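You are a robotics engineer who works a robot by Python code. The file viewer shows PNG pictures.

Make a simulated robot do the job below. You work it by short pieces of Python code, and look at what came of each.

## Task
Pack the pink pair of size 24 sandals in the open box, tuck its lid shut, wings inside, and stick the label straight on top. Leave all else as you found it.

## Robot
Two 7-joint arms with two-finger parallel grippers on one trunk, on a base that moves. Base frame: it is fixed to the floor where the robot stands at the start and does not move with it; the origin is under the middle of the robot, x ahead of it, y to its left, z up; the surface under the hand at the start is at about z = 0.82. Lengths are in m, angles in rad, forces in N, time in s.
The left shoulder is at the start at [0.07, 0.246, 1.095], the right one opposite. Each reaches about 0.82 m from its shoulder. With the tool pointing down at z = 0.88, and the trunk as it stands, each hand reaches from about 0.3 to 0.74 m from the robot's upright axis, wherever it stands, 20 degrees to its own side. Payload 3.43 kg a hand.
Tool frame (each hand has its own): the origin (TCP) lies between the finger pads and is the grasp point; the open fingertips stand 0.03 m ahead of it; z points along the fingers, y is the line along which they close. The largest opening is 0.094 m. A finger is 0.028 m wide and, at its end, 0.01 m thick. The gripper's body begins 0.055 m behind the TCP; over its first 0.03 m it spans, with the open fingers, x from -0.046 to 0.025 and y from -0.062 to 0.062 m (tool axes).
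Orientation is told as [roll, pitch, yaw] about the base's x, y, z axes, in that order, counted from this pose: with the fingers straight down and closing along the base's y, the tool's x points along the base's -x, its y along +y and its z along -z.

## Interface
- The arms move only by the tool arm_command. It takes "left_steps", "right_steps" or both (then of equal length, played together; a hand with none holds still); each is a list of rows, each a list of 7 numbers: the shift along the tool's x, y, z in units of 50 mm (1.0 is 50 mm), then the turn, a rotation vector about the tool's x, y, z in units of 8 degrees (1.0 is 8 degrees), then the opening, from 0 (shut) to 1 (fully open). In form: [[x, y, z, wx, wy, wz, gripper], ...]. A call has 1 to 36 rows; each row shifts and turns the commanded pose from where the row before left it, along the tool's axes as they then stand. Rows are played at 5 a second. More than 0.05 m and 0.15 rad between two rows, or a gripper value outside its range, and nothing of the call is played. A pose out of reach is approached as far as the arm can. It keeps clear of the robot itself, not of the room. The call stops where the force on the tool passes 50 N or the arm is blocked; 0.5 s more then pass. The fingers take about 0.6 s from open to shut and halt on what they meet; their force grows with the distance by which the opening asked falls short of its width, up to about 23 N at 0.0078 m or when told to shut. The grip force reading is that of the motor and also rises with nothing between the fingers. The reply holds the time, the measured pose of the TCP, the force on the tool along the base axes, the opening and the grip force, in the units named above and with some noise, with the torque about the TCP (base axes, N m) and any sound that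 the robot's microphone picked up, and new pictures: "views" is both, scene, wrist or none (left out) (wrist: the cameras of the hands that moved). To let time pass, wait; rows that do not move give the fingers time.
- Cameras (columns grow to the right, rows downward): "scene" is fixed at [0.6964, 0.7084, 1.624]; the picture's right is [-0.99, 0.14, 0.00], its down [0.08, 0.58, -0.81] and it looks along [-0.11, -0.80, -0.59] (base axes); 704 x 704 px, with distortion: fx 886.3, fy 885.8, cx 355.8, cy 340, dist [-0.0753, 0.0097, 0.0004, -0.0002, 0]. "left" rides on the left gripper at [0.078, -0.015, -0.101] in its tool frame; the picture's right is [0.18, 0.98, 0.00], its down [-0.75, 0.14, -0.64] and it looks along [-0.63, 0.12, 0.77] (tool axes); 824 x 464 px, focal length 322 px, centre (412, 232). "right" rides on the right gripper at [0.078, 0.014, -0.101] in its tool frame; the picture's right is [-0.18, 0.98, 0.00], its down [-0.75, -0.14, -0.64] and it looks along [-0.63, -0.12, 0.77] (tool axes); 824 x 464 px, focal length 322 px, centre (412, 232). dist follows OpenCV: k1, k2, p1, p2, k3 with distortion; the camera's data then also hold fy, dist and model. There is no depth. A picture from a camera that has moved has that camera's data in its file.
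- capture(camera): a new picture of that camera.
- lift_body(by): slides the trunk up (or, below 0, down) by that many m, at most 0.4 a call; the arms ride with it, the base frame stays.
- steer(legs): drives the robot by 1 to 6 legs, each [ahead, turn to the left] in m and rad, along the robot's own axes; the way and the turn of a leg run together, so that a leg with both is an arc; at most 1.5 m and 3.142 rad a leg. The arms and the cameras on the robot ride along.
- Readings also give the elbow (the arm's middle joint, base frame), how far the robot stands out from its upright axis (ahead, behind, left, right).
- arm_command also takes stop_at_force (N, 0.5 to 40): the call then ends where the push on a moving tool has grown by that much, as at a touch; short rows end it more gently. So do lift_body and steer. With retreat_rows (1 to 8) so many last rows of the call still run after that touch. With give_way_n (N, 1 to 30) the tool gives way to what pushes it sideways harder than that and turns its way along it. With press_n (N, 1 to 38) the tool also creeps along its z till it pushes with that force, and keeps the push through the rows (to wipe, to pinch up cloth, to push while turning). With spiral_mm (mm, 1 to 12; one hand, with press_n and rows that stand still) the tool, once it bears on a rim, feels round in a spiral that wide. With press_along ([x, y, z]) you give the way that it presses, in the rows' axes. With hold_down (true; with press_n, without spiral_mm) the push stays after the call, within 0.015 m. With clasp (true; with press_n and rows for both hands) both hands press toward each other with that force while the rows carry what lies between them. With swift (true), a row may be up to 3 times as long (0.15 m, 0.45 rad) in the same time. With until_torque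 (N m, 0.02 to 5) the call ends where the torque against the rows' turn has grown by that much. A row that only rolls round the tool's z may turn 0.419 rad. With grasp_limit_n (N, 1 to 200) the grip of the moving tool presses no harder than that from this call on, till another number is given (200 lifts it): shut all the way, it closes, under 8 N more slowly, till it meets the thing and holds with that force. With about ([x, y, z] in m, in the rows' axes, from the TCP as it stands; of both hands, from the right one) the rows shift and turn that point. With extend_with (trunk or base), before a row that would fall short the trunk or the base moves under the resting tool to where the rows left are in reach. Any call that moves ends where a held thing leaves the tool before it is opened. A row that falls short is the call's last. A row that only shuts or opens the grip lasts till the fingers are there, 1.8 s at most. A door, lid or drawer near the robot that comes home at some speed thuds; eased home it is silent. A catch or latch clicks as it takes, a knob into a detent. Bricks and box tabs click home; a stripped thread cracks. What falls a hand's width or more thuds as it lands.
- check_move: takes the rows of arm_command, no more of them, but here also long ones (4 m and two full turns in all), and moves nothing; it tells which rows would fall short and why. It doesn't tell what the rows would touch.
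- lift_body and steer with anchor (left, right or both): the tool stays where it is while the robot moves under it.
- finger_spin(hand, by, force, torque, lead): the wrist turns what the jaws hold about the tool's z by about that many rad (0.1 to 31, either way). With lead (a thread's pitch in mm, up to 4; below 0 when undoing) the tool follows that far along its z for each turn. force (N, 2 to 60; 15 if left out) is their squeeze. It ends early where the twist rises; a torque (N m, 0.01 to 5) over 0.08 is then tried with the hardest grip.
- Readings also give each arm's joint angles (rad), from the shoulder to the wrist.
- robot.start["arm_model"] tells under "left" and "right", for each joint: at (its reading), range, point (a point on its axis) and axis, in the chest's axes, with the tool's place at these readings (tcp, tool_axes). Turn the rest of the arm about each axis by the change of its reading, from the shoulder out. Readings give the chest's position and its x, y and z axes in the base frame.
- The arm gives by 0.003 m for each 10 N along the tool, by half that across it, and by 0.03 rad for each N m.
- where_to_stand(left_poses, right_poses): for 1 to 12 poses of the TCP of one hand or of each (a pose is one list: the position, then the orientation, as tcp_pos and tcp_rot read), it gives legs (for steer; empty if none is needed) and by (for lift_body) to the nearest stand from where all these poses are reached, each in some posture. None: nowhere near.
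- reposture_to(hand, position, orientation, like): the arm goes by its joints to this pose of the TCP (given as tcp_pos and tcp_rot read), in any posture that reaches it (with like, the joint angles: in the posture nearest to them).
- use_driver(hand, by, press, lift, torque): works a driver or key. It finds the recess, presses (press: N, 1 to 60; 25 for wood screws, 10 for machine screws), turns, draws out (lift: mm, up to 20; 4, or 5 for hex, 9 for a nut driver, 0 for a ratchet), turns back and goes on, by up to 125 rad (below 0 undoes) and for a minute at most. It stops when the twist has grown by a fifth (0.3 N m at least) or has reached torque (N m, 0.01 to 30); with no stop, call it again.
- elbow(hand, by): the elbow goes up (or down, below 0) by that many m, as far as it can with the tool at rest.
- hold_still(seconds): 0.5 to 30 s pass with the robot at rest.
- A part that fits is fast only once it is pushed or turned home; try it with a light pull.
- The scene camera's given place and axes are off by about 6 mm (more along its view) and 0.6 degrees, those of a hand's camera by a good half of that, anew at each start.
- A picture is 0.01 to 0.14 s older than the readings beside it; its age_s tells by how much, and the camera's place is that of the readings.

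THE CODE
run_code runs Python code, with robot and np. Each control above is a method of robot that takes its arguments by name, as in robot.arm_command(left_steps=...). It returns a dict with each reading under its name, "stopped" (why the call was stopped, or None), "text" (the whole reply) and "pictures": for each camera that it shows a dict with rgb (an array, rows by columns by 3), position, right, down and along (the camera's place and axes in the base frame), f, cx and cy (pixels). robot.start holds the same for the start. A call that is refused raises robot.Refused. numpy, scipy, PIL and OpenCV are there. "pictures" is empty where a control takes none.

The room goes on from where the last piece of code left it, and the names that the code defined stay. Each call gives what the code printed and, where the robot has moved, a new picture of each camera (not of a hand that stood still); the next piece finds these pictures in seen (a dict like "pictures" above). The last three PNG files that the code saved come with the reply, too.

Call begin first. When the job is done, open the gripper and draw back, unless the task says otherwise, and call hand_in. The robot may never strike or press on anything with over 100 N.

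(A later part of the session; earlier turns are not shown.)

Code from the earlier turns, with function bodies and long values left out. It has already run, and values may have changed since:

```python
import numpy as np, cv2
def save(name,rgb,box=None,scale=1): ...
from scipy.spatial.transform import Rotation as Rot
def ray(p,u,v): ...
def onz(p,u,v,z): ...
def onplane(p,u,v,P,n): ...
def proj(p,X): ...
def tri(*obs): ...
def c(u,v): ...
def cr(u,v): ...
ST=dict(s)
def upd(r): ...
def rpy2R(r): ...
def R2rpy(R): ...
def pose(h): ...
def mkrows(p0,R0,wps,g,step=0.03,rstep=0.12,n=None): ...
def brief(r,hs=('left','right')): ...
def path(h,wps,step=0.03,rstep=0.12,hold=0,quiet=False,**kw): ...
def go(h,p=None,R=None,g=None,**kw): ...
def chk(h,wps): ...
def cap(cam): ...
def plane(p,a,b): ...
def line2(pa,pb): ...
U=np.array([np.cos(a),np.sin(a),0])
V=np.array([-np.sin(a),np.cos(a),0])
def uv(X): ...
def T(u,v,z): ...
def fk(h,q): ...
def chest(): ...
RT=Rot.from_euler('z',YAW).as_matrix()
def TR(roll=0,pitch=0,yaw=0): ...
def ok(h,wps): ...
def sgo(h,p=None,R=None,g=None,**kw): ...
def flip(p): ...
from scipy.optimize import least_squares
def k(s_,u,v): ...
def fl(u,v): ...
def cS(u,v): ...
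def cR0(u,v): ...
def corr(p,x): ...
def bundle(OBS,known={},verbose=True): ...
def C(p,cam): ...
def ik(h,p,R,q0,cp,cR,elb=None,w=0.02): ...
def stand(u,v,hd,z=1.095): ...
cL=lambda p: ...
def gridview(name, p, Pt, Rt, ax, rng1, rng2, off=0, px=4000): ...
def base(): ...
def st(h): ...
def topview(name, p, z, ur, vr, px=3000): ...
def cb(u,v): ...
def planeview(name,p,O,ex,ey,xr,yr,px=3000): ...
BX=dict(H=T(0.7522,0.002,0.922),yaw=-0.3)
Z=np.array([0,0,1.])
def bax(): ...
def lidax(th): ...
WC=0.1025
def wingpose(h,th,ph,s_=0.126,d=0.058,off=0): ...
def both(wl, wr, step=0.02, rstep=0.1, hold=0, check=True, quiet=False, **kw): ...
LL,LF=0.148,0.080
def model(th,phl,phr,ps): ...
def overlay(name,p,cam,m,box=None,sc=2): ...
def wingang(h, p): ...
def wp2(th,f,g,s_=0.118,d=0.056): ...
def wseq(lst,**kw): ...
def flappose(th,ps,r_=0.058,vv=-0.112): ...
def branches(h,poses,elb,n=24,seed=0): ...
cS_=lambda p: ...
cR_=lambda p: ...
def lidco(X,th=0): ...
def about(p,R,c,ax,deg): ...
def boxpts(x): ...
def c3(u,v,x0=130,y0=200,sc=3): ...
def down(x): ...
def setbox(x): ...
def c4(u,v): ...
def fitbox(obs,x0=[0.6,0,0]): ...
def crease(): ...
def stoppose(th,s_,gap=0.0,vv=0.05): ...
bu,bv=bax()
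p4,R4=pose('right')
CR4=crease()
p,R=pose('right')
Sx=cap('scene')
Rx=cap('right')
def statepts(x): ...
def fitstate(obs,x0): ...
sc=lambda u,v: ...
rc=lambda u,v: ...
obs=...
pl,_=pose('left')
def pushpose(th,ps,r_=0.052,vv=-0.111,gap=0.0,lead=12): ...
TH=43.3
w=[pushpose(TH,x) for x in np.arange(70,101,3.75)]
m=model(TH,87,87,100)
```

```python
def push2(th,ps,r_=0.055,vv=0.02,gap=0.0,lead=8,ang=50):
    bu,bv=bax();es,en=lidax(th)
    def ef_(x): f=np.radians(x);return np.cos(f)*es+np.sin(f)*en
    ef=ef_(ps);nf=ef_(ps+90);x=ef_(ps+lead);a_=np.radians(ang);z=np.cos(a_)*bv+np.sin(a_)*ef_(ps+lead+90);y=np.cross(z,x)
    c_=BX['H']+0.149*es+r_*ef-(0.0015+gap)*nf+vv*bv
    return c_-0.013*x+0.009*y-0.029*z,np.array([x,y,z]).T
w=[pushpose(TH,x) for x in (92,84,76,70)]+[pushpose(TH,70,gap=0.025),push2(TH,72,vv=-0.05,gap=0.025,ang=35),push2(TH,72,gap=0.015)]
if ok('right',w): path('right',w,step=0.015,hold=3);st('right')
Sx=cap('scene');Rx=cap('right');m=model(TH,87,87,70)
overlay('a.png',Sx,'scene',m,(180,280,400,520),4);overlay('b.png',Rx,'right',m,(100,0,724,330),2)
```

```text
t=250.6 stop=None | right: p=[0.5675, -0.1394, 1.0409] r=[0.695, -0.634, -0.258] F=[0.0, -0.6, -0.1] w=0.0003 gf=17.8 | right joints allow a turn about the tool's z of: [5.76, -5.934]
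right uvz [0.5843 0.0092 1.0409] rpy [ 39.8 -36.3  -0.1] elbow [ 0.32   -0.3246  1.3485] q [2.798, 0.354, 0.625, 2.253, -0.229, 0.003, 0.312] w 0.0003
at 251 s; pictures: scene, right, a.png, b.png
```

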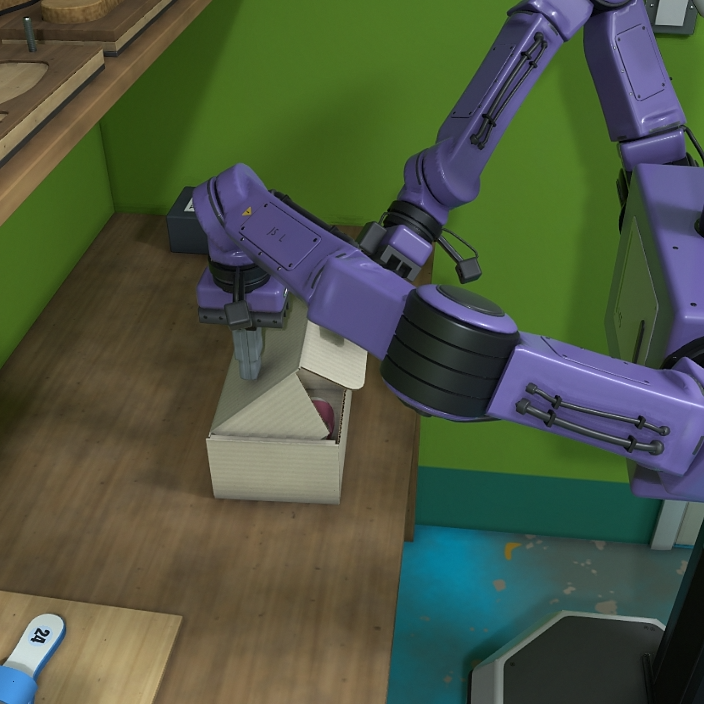

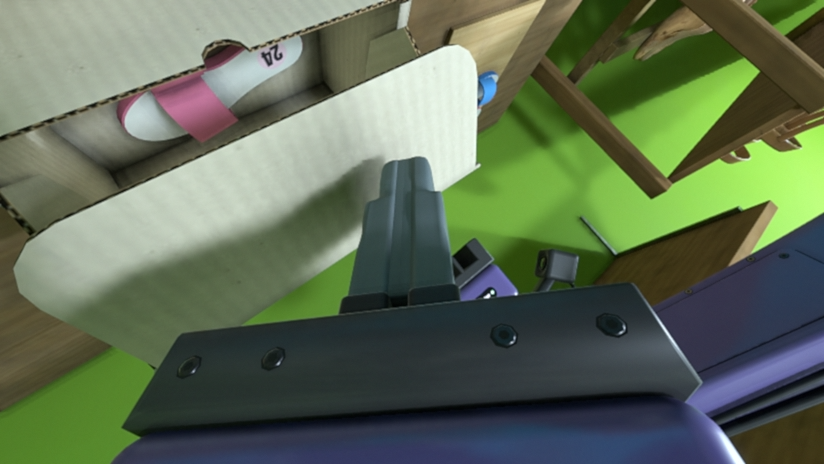

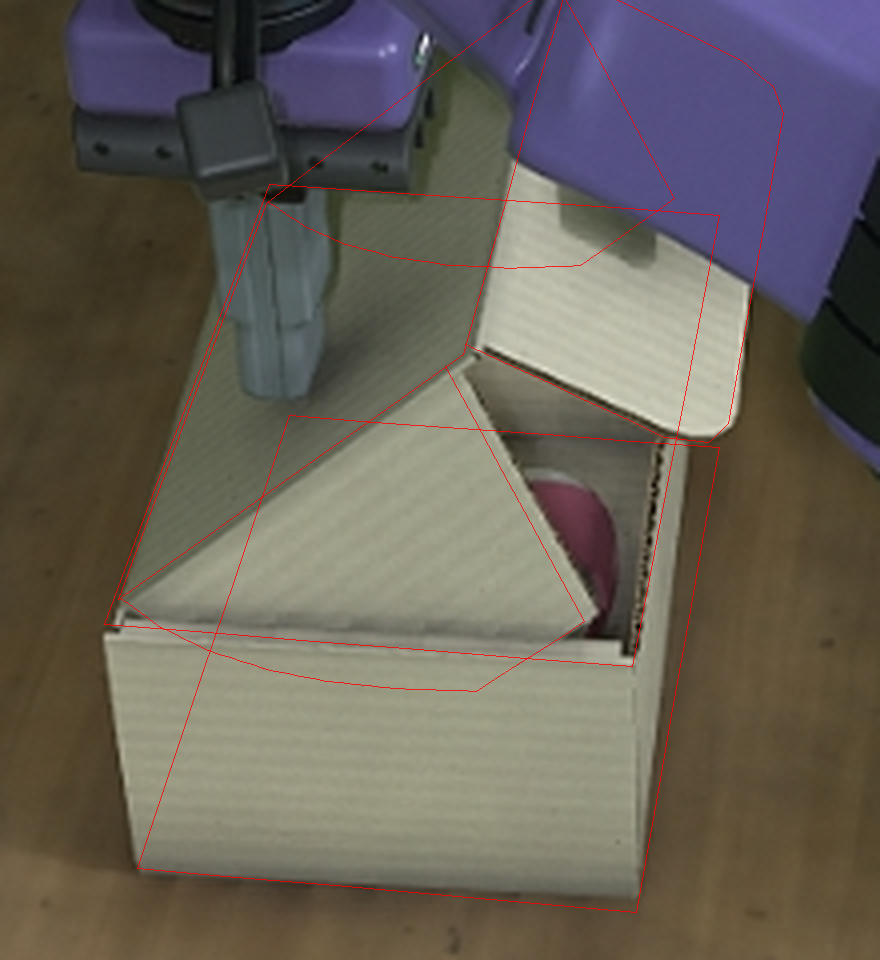

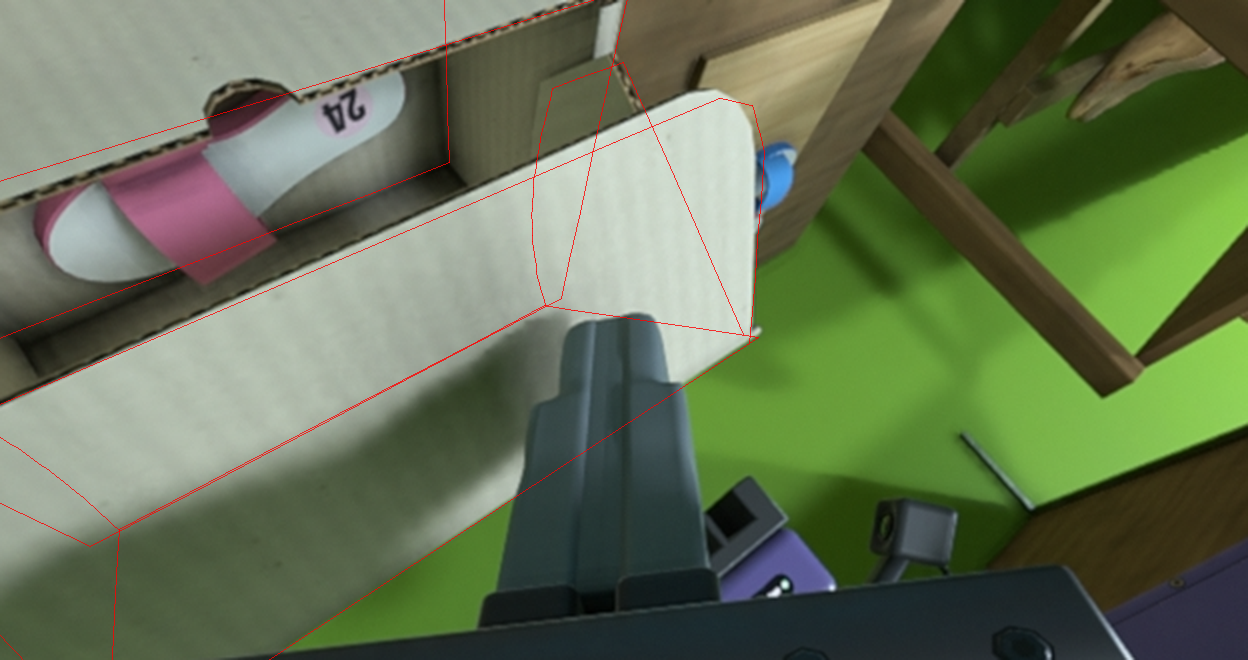

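```python
obs=[(cS_(Sx),n,sc(*q)) for n,q in[('FLb',(641,897)),('FLt',(635,658)),('BLt',(104,634)),('BLb',(139,869)),('lidL',(477,357)),('wL',(599,613)),('tip',(750,295)),('tip',(741,395))]]
obs+=[(cR_(Rx),n,rc(*q)) for n,q in[('wL',(615,55)),('lidL',(757,331)),('tip',(10,400)),('tip',(680,97))]]
XS=fitstate(obs,[0.6,0,2,43,70]);TH=XS[3]
w=[push2(TH,x) for x in np.arange(72,101,3.5)]
if ok('right',w): path('right',w,hold=3);st('right')
print(uv(ST['left_force']),uv(ST['right_force']),uv(ST['right_moment']))
m=model(TH,87,87,100);Sx=cap('scene');Rx=cap('right')
overlay('a.png',Sx,'scene',m,(180,280,400,520),4);overlay('b.png',Rx,'right',m,(0,0,624,330),2)
```

```text
[ 0.6018 -0.002   2.4136 42.3949 70.7648] [ 0.5  1.   1.  -0.1  0.8 -1.2  0.3  0.7 -0.1 -0.3 -1.8  1.6  0.  -0.5
 -2.3  0.5  1.  -0.3  0.1 -0.3 -0.   0. ]
t=253.1 stop=None | right: p=[0.578, -0.1451, 1.0001] r=[0.691, -1.146, -0.203] F=[-2.3, 0.6, 1.5] w=0.0003 gf=18.0 | right joints allow a turn about the tool's z of: [5.934, -1.222]
right uvz [0.5959 0.0063 1.0001] rpy [ 39.6 -65.7   3.1] elbow [ 0.3604 -0.2783  1.3385] q [2.669, 0.164, 0.503, 2.381, -0.592, 0.866, -0.152] w 0.0003
[0.5502 0.6613 0.9   ] [-2.377  -0.0033  1.5   ] [0.0239 0.027  0.02  ]
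at 253 s; pictures: scene, right, a.png, b.png
```

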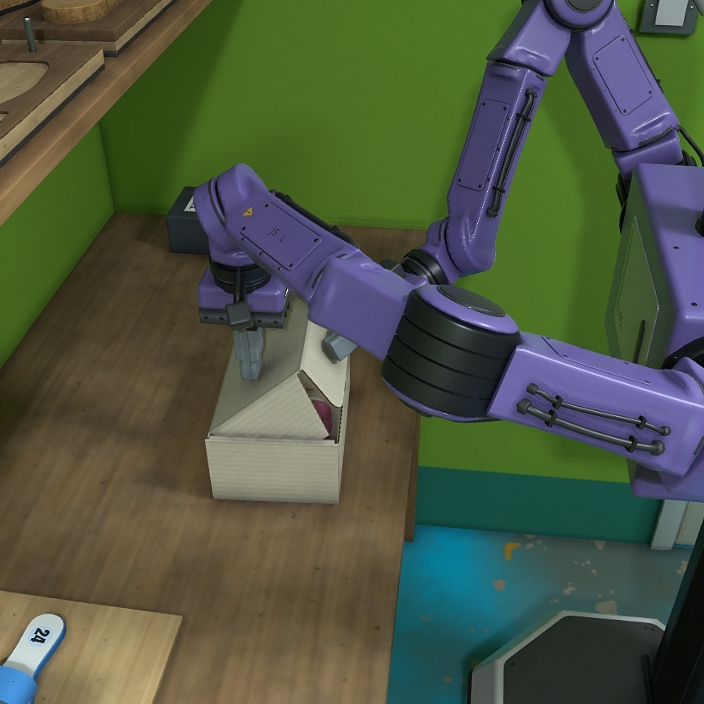

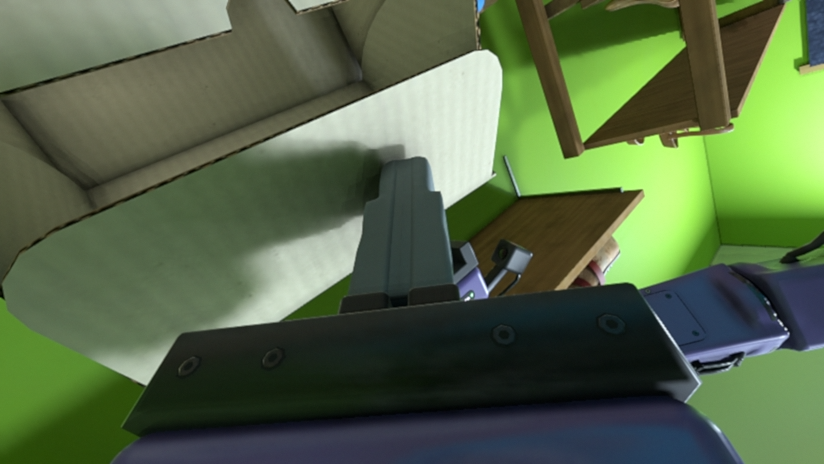

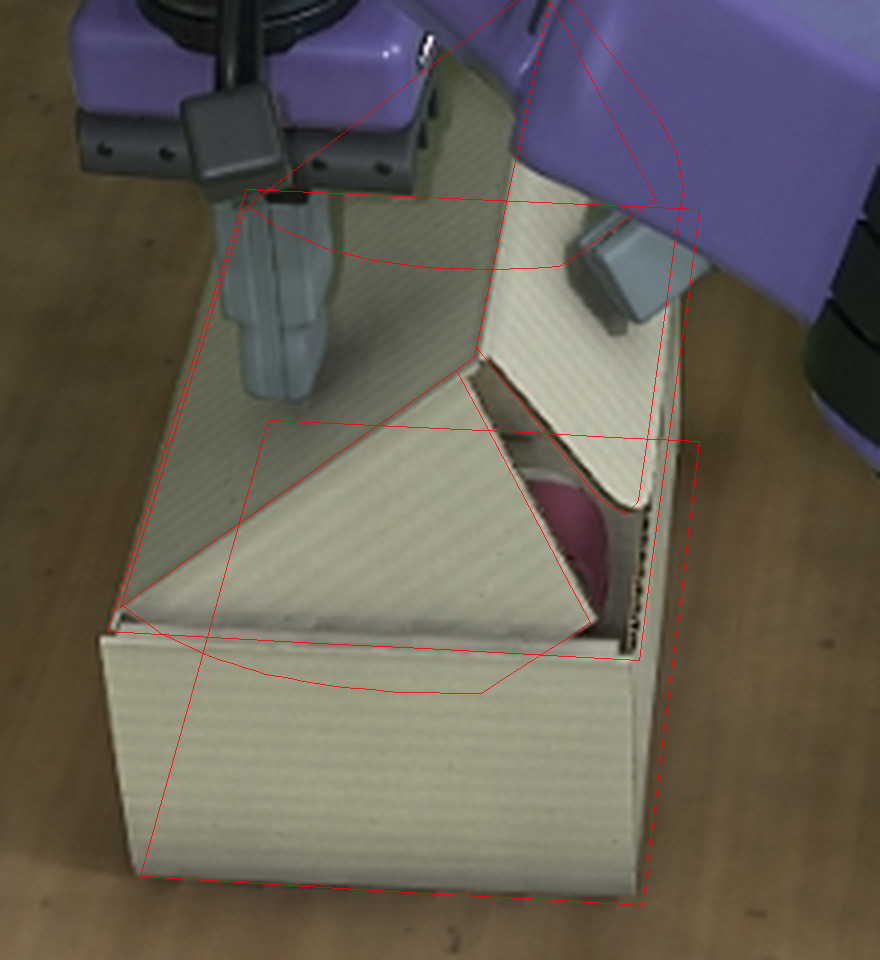

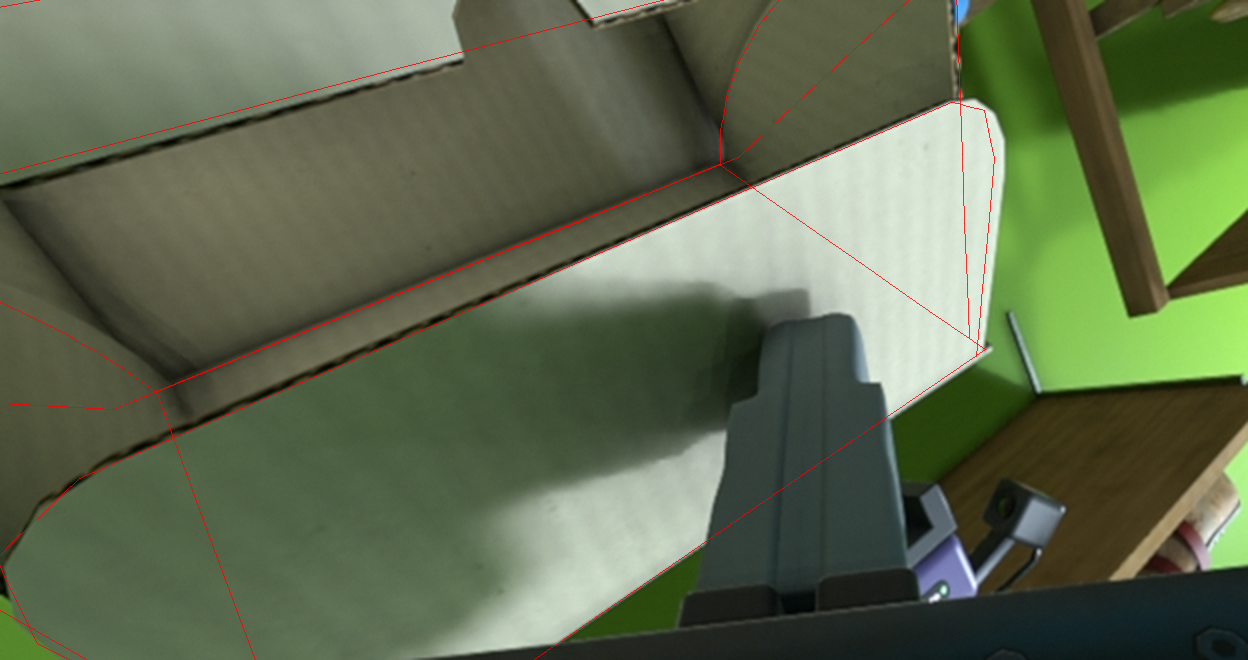

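```python
bu,bv=bax();BX['H']=BX['H']+0.002*bu
w=[push2(TH,x) for x in (102,105,108,111,113)]
if ok('right',w): path('right',w,hold=2)
print(uv(ST['left_force']),uv(ST['right_force']))
def lower(th0,th1,ps,n,**kw):
    bu,bv=bax();pl,Rl_=pose('left');cl=pl-0.009*U-0.029*Z
    ts=np.linspace(th0,th1,n+1)[1:]
    return both([(about(cl,Rl_,BX['H'],-bv,th0-t)[0]+(pl-cl),Rl_,None) for t in ts],[(*push2(t,ps,**kw),None) for t in ts],hold=3)
lower(TH,35,113,4)
m=model(35,87,87,112);Sx=cap('scene');Rx=cap('right')
overlay('a.png',Sx,'scene',m,(180,280,400,520),4);overlay('b.png',Rx,'right',m,(0,0,624,330),2)
```

```text
t=254.6 stop=None | right: p=[0.5853, -0.1481, 0.9903] r=[0.697, -1.376, -0.213] F=[-3.3, 1.6, 0.7] w=0.0003 gf=18.2 | right joints allow a turn about the tool's z of: [6.109, -0.698]
[ 1.0276 -0.7643  0.8   ] [-3.598   0.7102  0.7   ]
stop None []
left uvz [0.7028 0.0526 0.9933] rpy [  0.   -0.1 -90.2] elbow [0.4807 0.3031 1.2068] q [2.005, 0.286, 1.194, 1.295, -0.553, -1.763, -0.11] w 0.0
   F [0.7849 1.3431 0.9   ] M [-0.0092 -0.0438 -0.02  ] gf 15.6
right uvz [0.5956 0.0073 0.9677] rpy [ 40.7 -86.1   1.5] elbow [ 0.4171 -0.2203  1.2945] q [2.428, -0.04, 0.433, 2.342, -0.838, 1.564, -0.606] w 0.0003
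   F [-2.3531 -2.0647  0.5   ] M [-0.0316  0.0021  0.02  ] gf 17.8
at 256 s; pictures: scene, right, left, a.png, b.png
```

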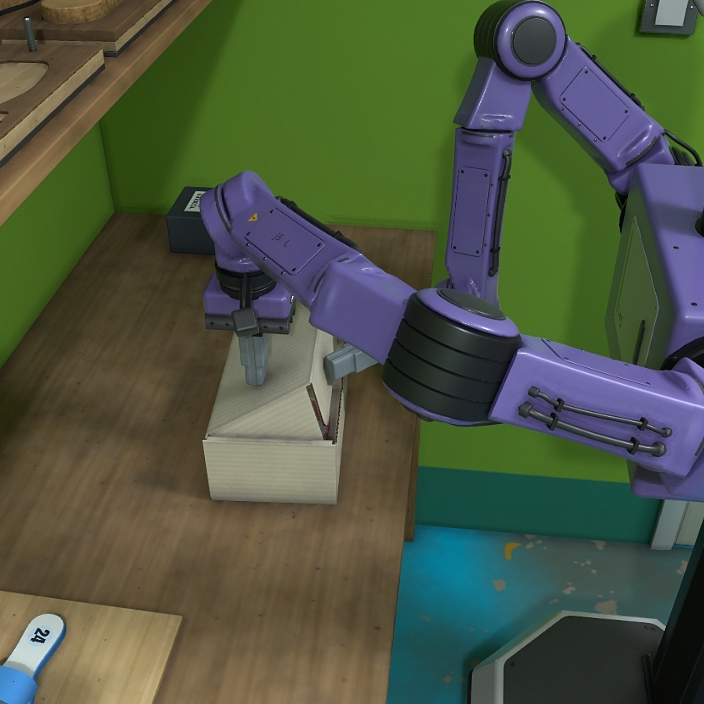

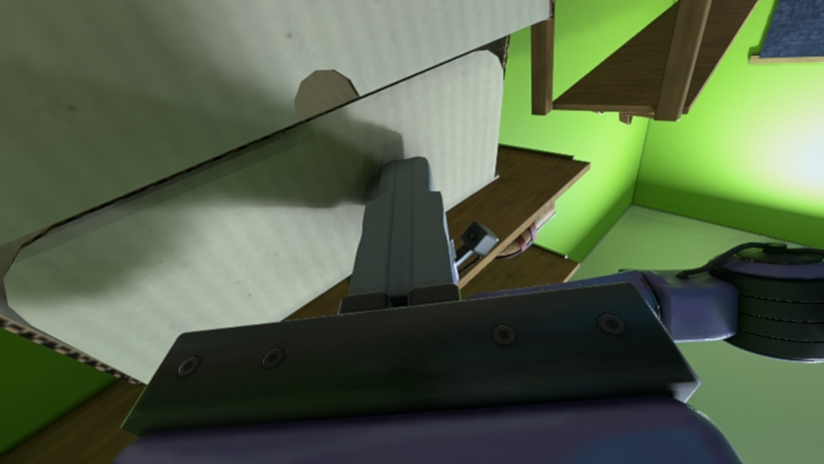

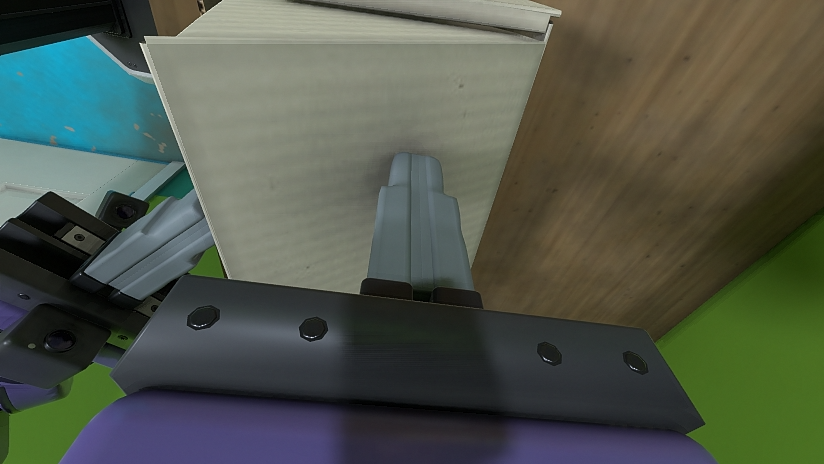

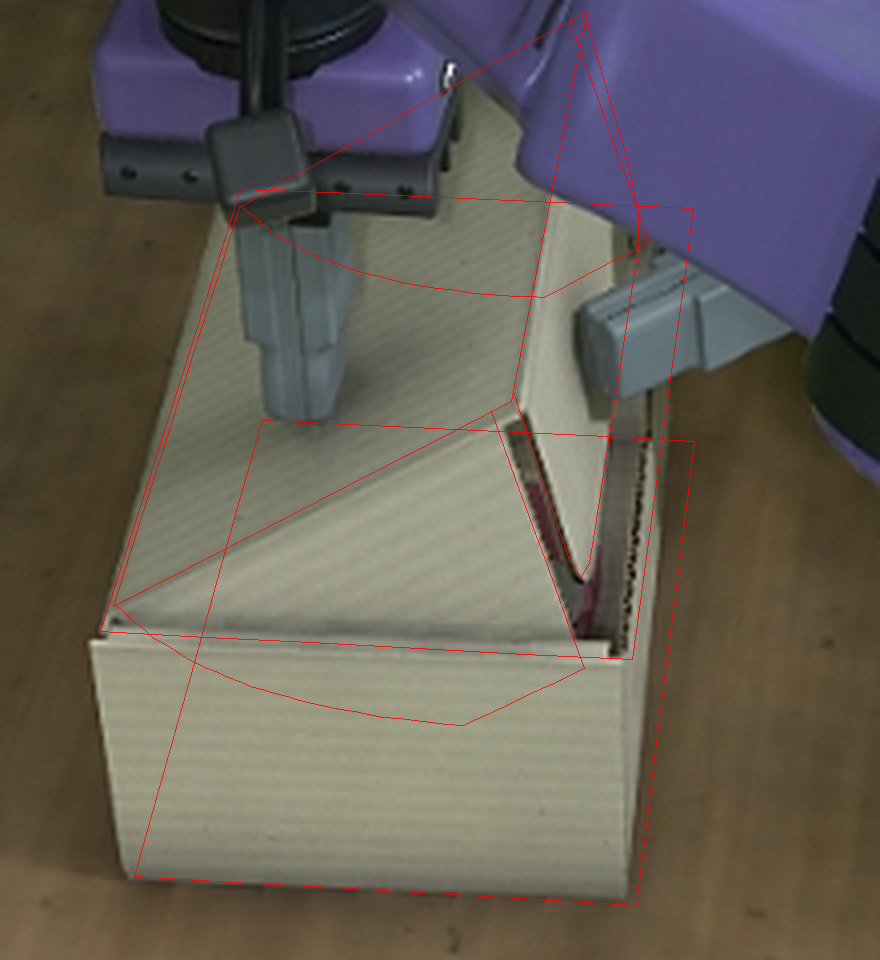

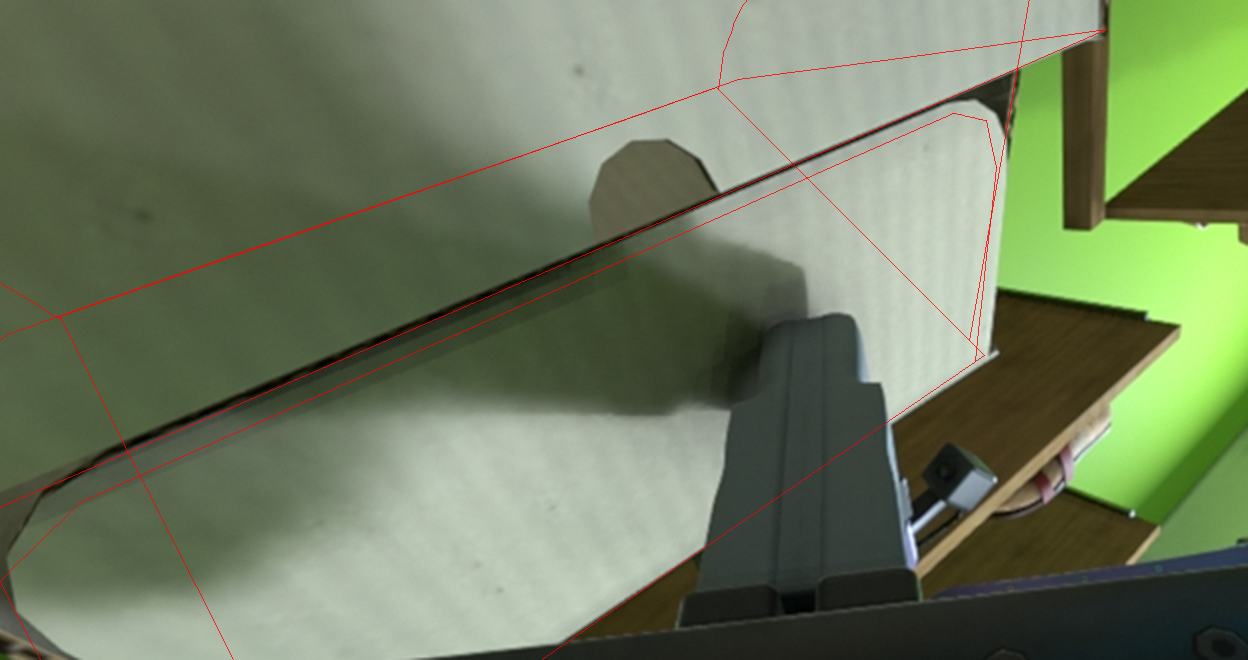

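```python
lower(35,27,113,4)
m=model(26,87,87,112);Sx=cap('scene');Rx=cap('right')
overlay('a.png',Sx,'scene',m,(180,280,400,520),4)
```

```text
stop None []
left uvz [0.6975 0.0519 0.9843] rpy [  0.   -0.1 -90.2] elbow [0.4783 0.3061 1.2025] q [2.002, 0.295, 1.185, 1.328, -0.572, -1.733, -0.103] w 0.0
   F [1.6951 0.2379 1.1   ] M [-0.0117 -0.0341  0.    ] gf 15.4
right uvz [0.5921 0.0045 0.9454] rpy [-143.9  -86.2 -173.8] elbow [ 0.4416 -0.201   1.2616] q [2.29, -0.122, 0.38, 2.286, -1.0, 1.85, -0.808] w 0.0003
   F [-3.8834  0.2218  0.9   ] M [0.0097 0.0025 0.05  ] gf 17.7
at 258 s; pictures: scene, right, left, a.png
```

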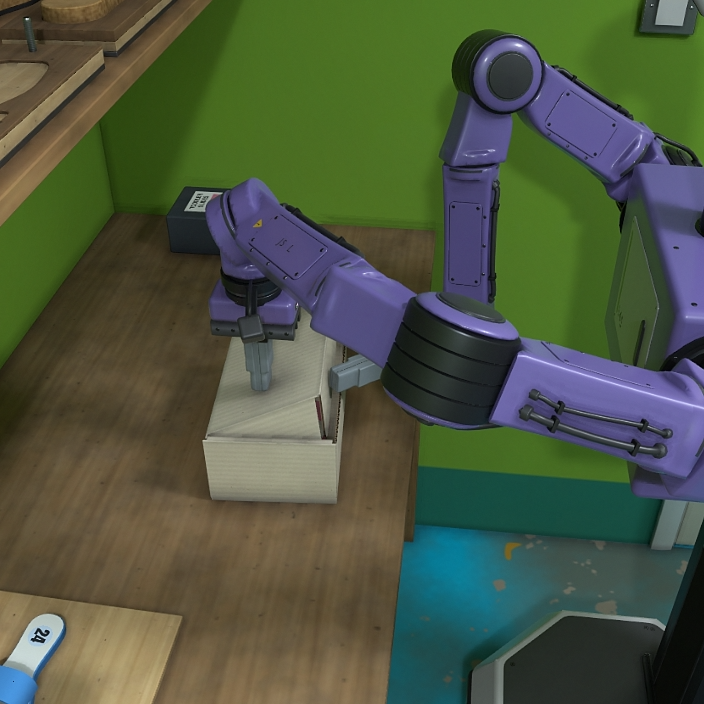

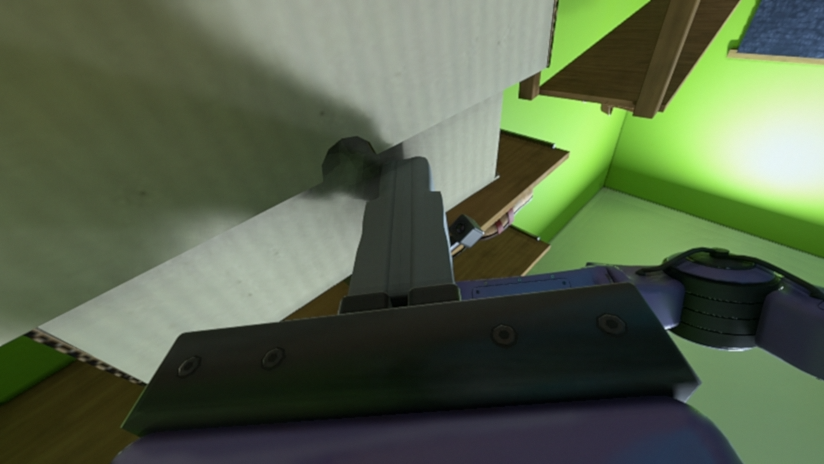

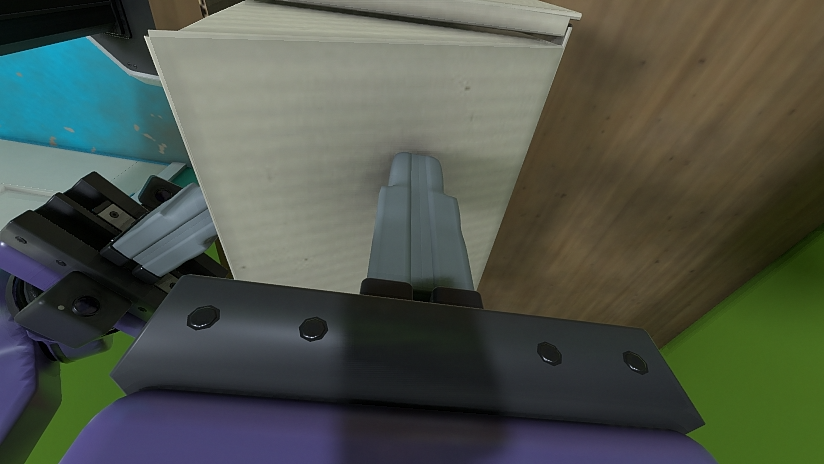

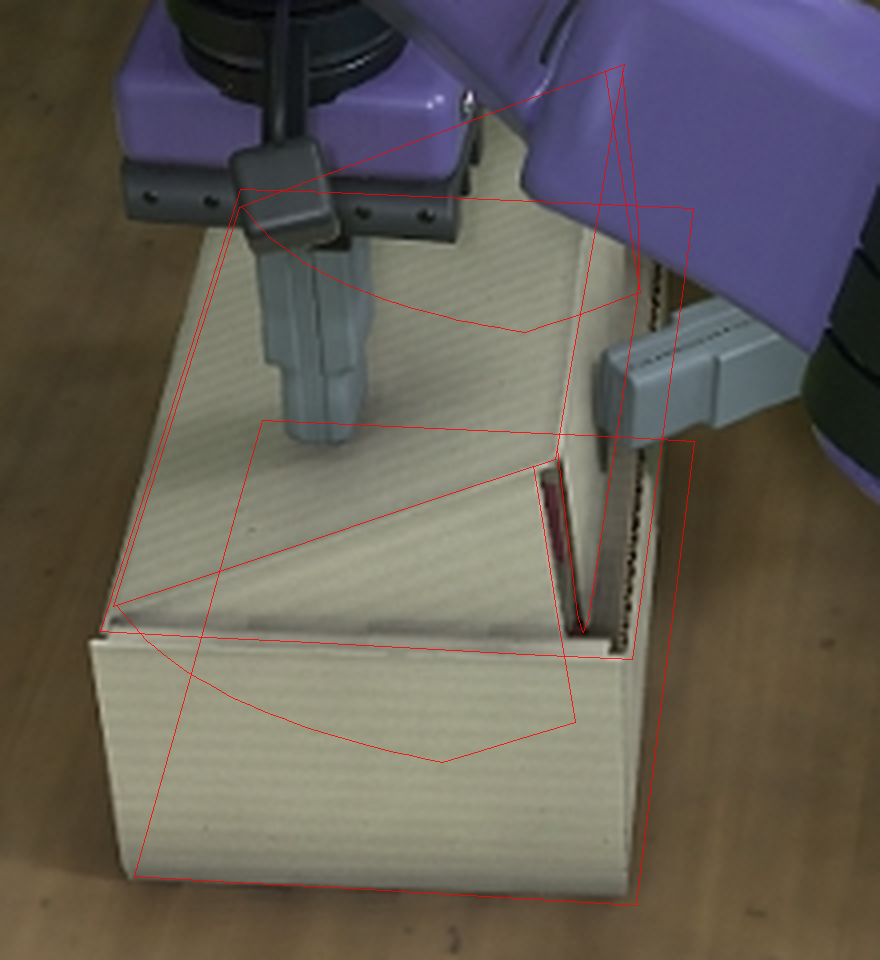

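```python
p,R=pose('right')
w=[(p-0.02*U+0.005*Z-0.005*V,R),(p-0.03*U+0.05*Z-0.07*V,push2(40,90)[1]),(T(0.56,-0.2,1.03),TR(15,-30,20))]
if ok('right',w[:1]): path('right',w[:1],step=0.005)
if ok('right',w[1:]): path('right',w[1:],step=0.02);st('right')
bu,bv=bax();BX['H']=BX['H']+0.003*bu
pl,Rl_=pose('left');cl=pl-0.009*U-0.029*Z;print(lidco(cl))
w=[(about(cl,Rl_,BX['H'],-bv,x)[0]+(pl-cl),Rl_) for x in np.arange(2,17,2)]
r=path('left',w,stop_at_force=12);st('left');print(uv(ST['left_force']))
save('a.png',cap('scene')['rgb'],(180,280,400,520),4)
```

```text
t=259.2 stop=None | right: p=[0.5542, -0.1449, 0.9498] r=[-2.506, -1.507, 2.986] F=[-1.7, -0.2, 0.9] w=0.0003 gf=18.9 | right joints allow a turn about the tool's z of: [4.363, -0.349]
NOT OK: right hand would fall short: row 4, 5, 6, 7, 8, 9, 10, 11 (row 4: joint 4 at its end (1 is at the shoulder); short by 0.013 m and 0.087 rad; another posture of the arm reaches the last pose; with extend_with the robot looks for a place from which the rows are in reach)
{'v': np.float64(0.05), 'rad': np.float64(0.0787), 'ang': np.float64(25.6)}
t=261.2 stop=None | left: p=[0.681, -0.1256, 0.9654] r=[-0.001, -0.006, -1.829] F=[-0.5, -1.2, 3.0] w=0.0 gf=15.4 | left joints allow a turn about the tool's z of: [3.665, -3.84]
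left uvz [0.6906 0.0513 0.9654] rpy [ -0.1  -0.3 -90.1] elbow [0.4814 0.3103 1.1989] q [1.988, 0.311, 1.168, 1.379, -0.613, -1.677, -0.103] w 0.0
[-0.1791 -1.2876  3.    ]
at 261 s; pictures: scene, right, left, a.png
```

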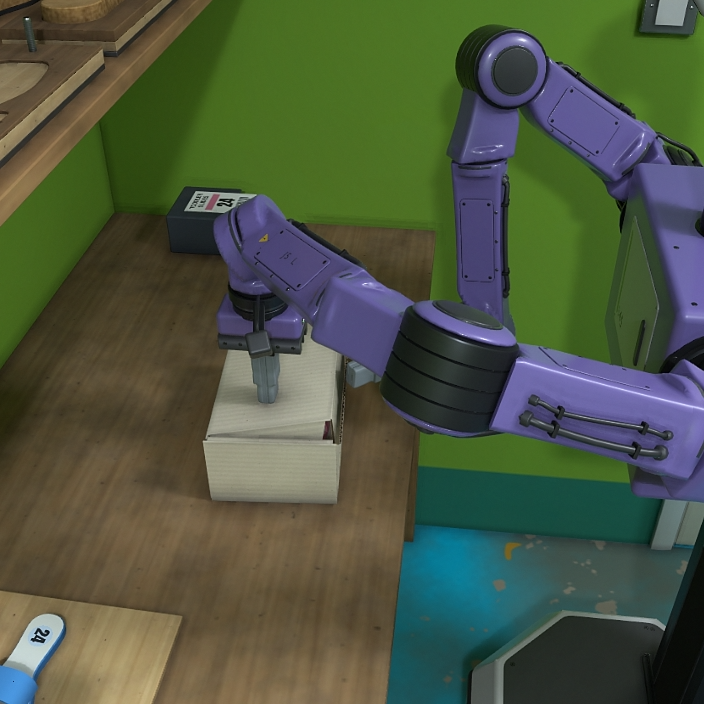

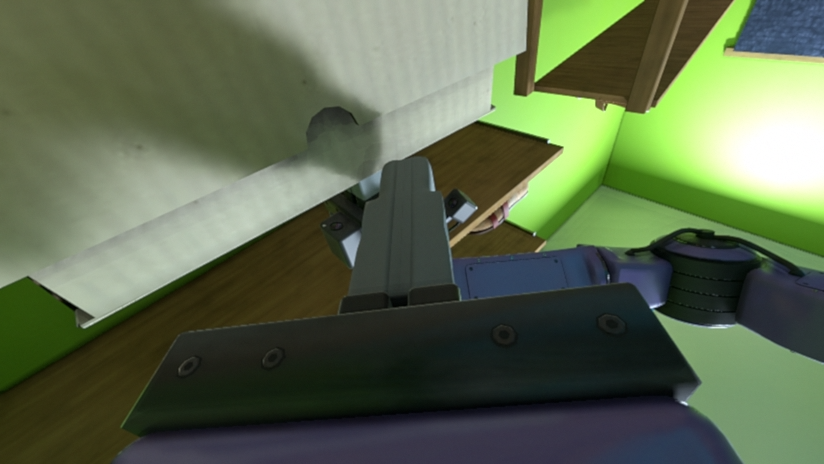

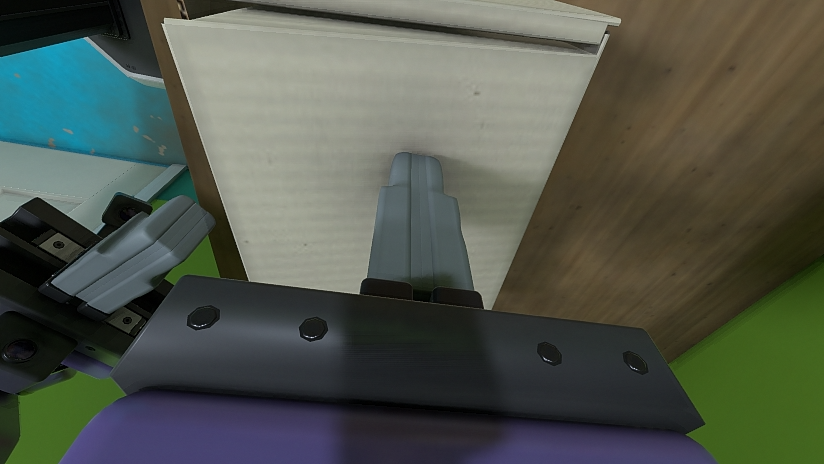

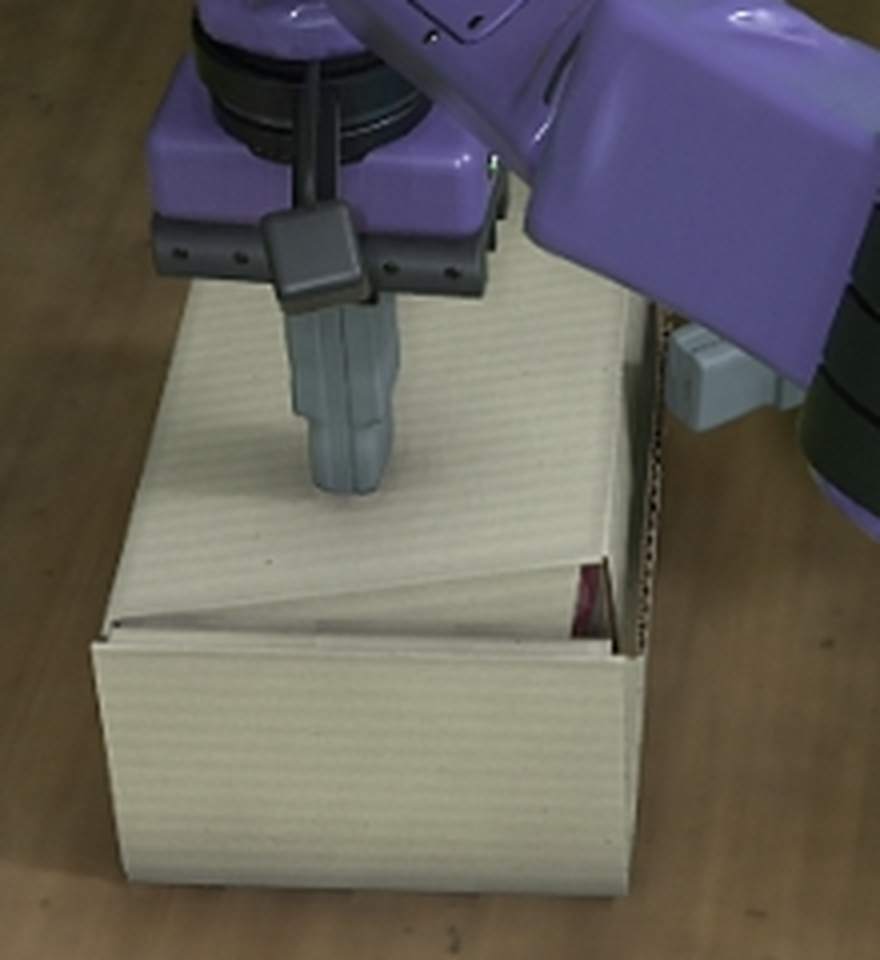

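```python
pl,Rl_=pose('left')
r=go('left',T(0.6895,0.0513,0.9515),Rl_,step=0.0015,stop_at_force=8);st('left');print(uv(ST['left_force']))
print(r['text'])
save('a.png',cap('scene')['rgb'],(180,280,400,520),4)
```

```text
t=263.6 stop=None | left: p=[0.6794, -0.1259, 0.9512] r=[0.0, -0.003, -1.828] F=[-0.9, -0.2, 3.6] w=0.0 gf=15.5 | left joints allow a turn about the tool's z of: [3.665, -3.84]
left uvz [0.6891 0.0506 0.9512] rpy [  0.   -0.2 -90. ] elbow [0.482  0.3132 1.1897] q [1.957, 0.319, 1.176, 1.396, -0.656, -1.658, -0.093] w 0.0
[-0.8198 -0.4218  3.6   ]
time_s: 263.6
left_tcp_pos: [0.6794, -0.1259, 0.9512]
left_tcp_rot: [0.0, -0.003, -1.828]
left_force: [-0.9, -0.2, 3.6]
left_moment: [0.01, 0.0, 0.03]
left_grip_width: 0.0
left_grasp_force: 15.5
left_joint angles: [1.957, 0.319, 1.176, 1.396, -0.656, -1.658, -0.093]
left_elbow: [0.5457, 0.1806, 1.1897]
right_tcp_pos: [0.5547, -0.1438, 0.9504]
right_tcp_rot: [-2.508, -1.507, 2.99]
right_force: [-0.9, 0.5, -1.0]
right_moment: [0.0, 0.02, 0.0]
right_grip_width: 0.0003
right_grasp_force: 18.2
right_joint angles: [2.316, -0.12, 0.393, 2.36, -1.016, 1.909, -0.857]
right_elbow: [0.3696, -0.302, 1.2658]
left joints allow a turn about the tool's z of: [3.665, -3.84]
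trunk travel left (down, up): [-0.675, 0.165]
robot x, y, heading: [0.139, -0.0344, -0.27]
stands out: [0.603, 0.272, 0.387, 0.309]
chest position: [0.1382, -0.0304, 1.0947]
chest axes: [[0.9637, -0.2671, 0.0003], [0.2671, 0.9637, 0.0001], [-0.0003, -0.0001, 1.0]]
at 264 s; pictures: scene, left, a.png
```

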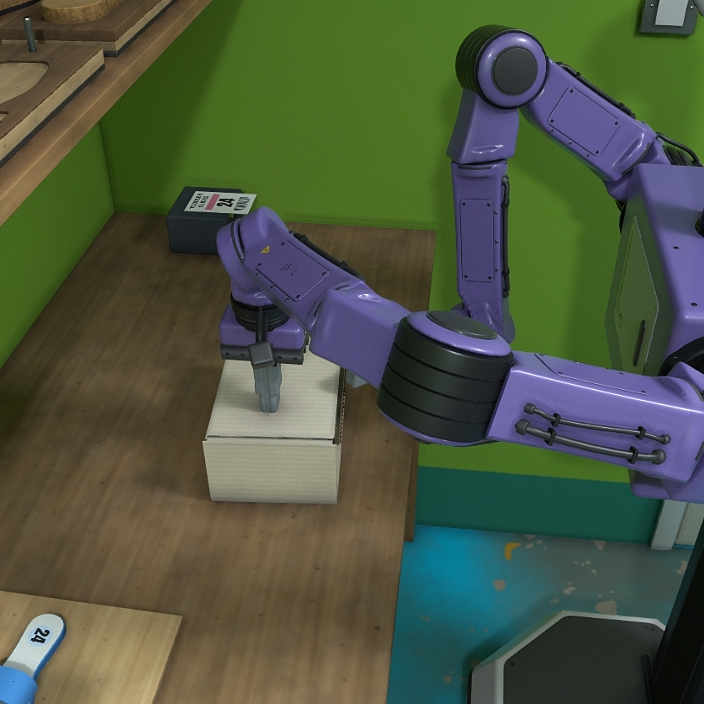

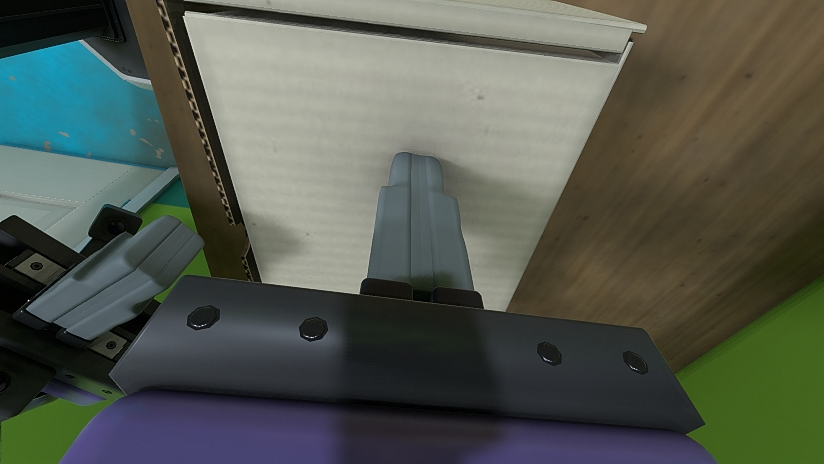

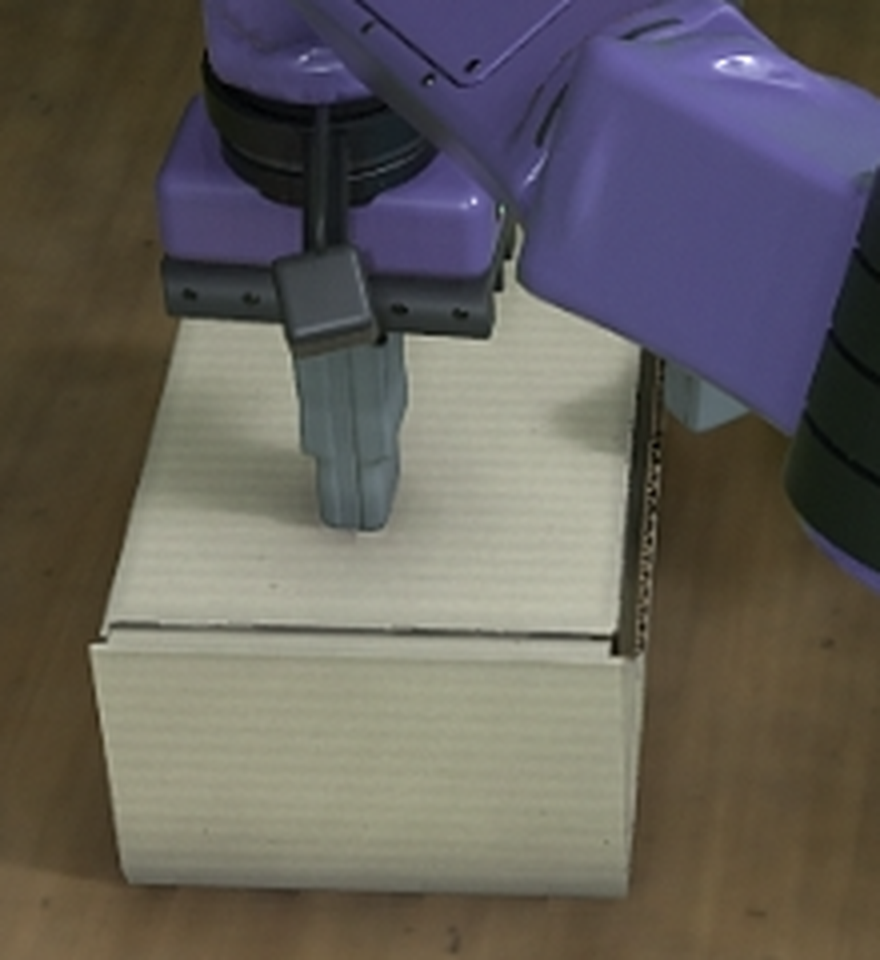

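```python
for i in range(3):
    pl,Rl_=pose('left')
    r=upd(robot.arm_command(left_steps=[[0,0,0.012,0,0,0,0]]*2+[[0,0,0,0,0,0,0]]*3,stop_at_force=5));brief(r,('left',))
    if r['stopped'] or r['left_force'][2]>7: break
save('a.png',cap('scene')['rgb'],(180,280,400,520),4)
```

```text
t=264.8 stop=None | left: p=[0.6791, -0.1247, 0.9491] r=[0.0, -0.003, -1.828] F=[0.1, -0.3, 3.6] w=0.0 gf=15.3 | left joints allow a turn about the tool's z of: [3.491, -3.84]
t=266.0 stop=None | left: p=[0.6792, -0.1244, 0.9485] r=[0.0, -0.003, -1.828] F=[0.7, -0.9, 3.3] w=0.0 gf=15.2 | left joints allow a turn about the tool's z of: [3.491, -3.84]
t=267.3 stop=None | left: p=[0.6789, -0.1245, 0.9475] r=[-0.002, -0.003, -1.828] F=[-1.9, -0.7, 3.9] w=0.0 gf=15.3 | left joints allow a turn about the tool's z of: [3.491, -3.84]
at 267 s; pictures: scene, left, a.png
```

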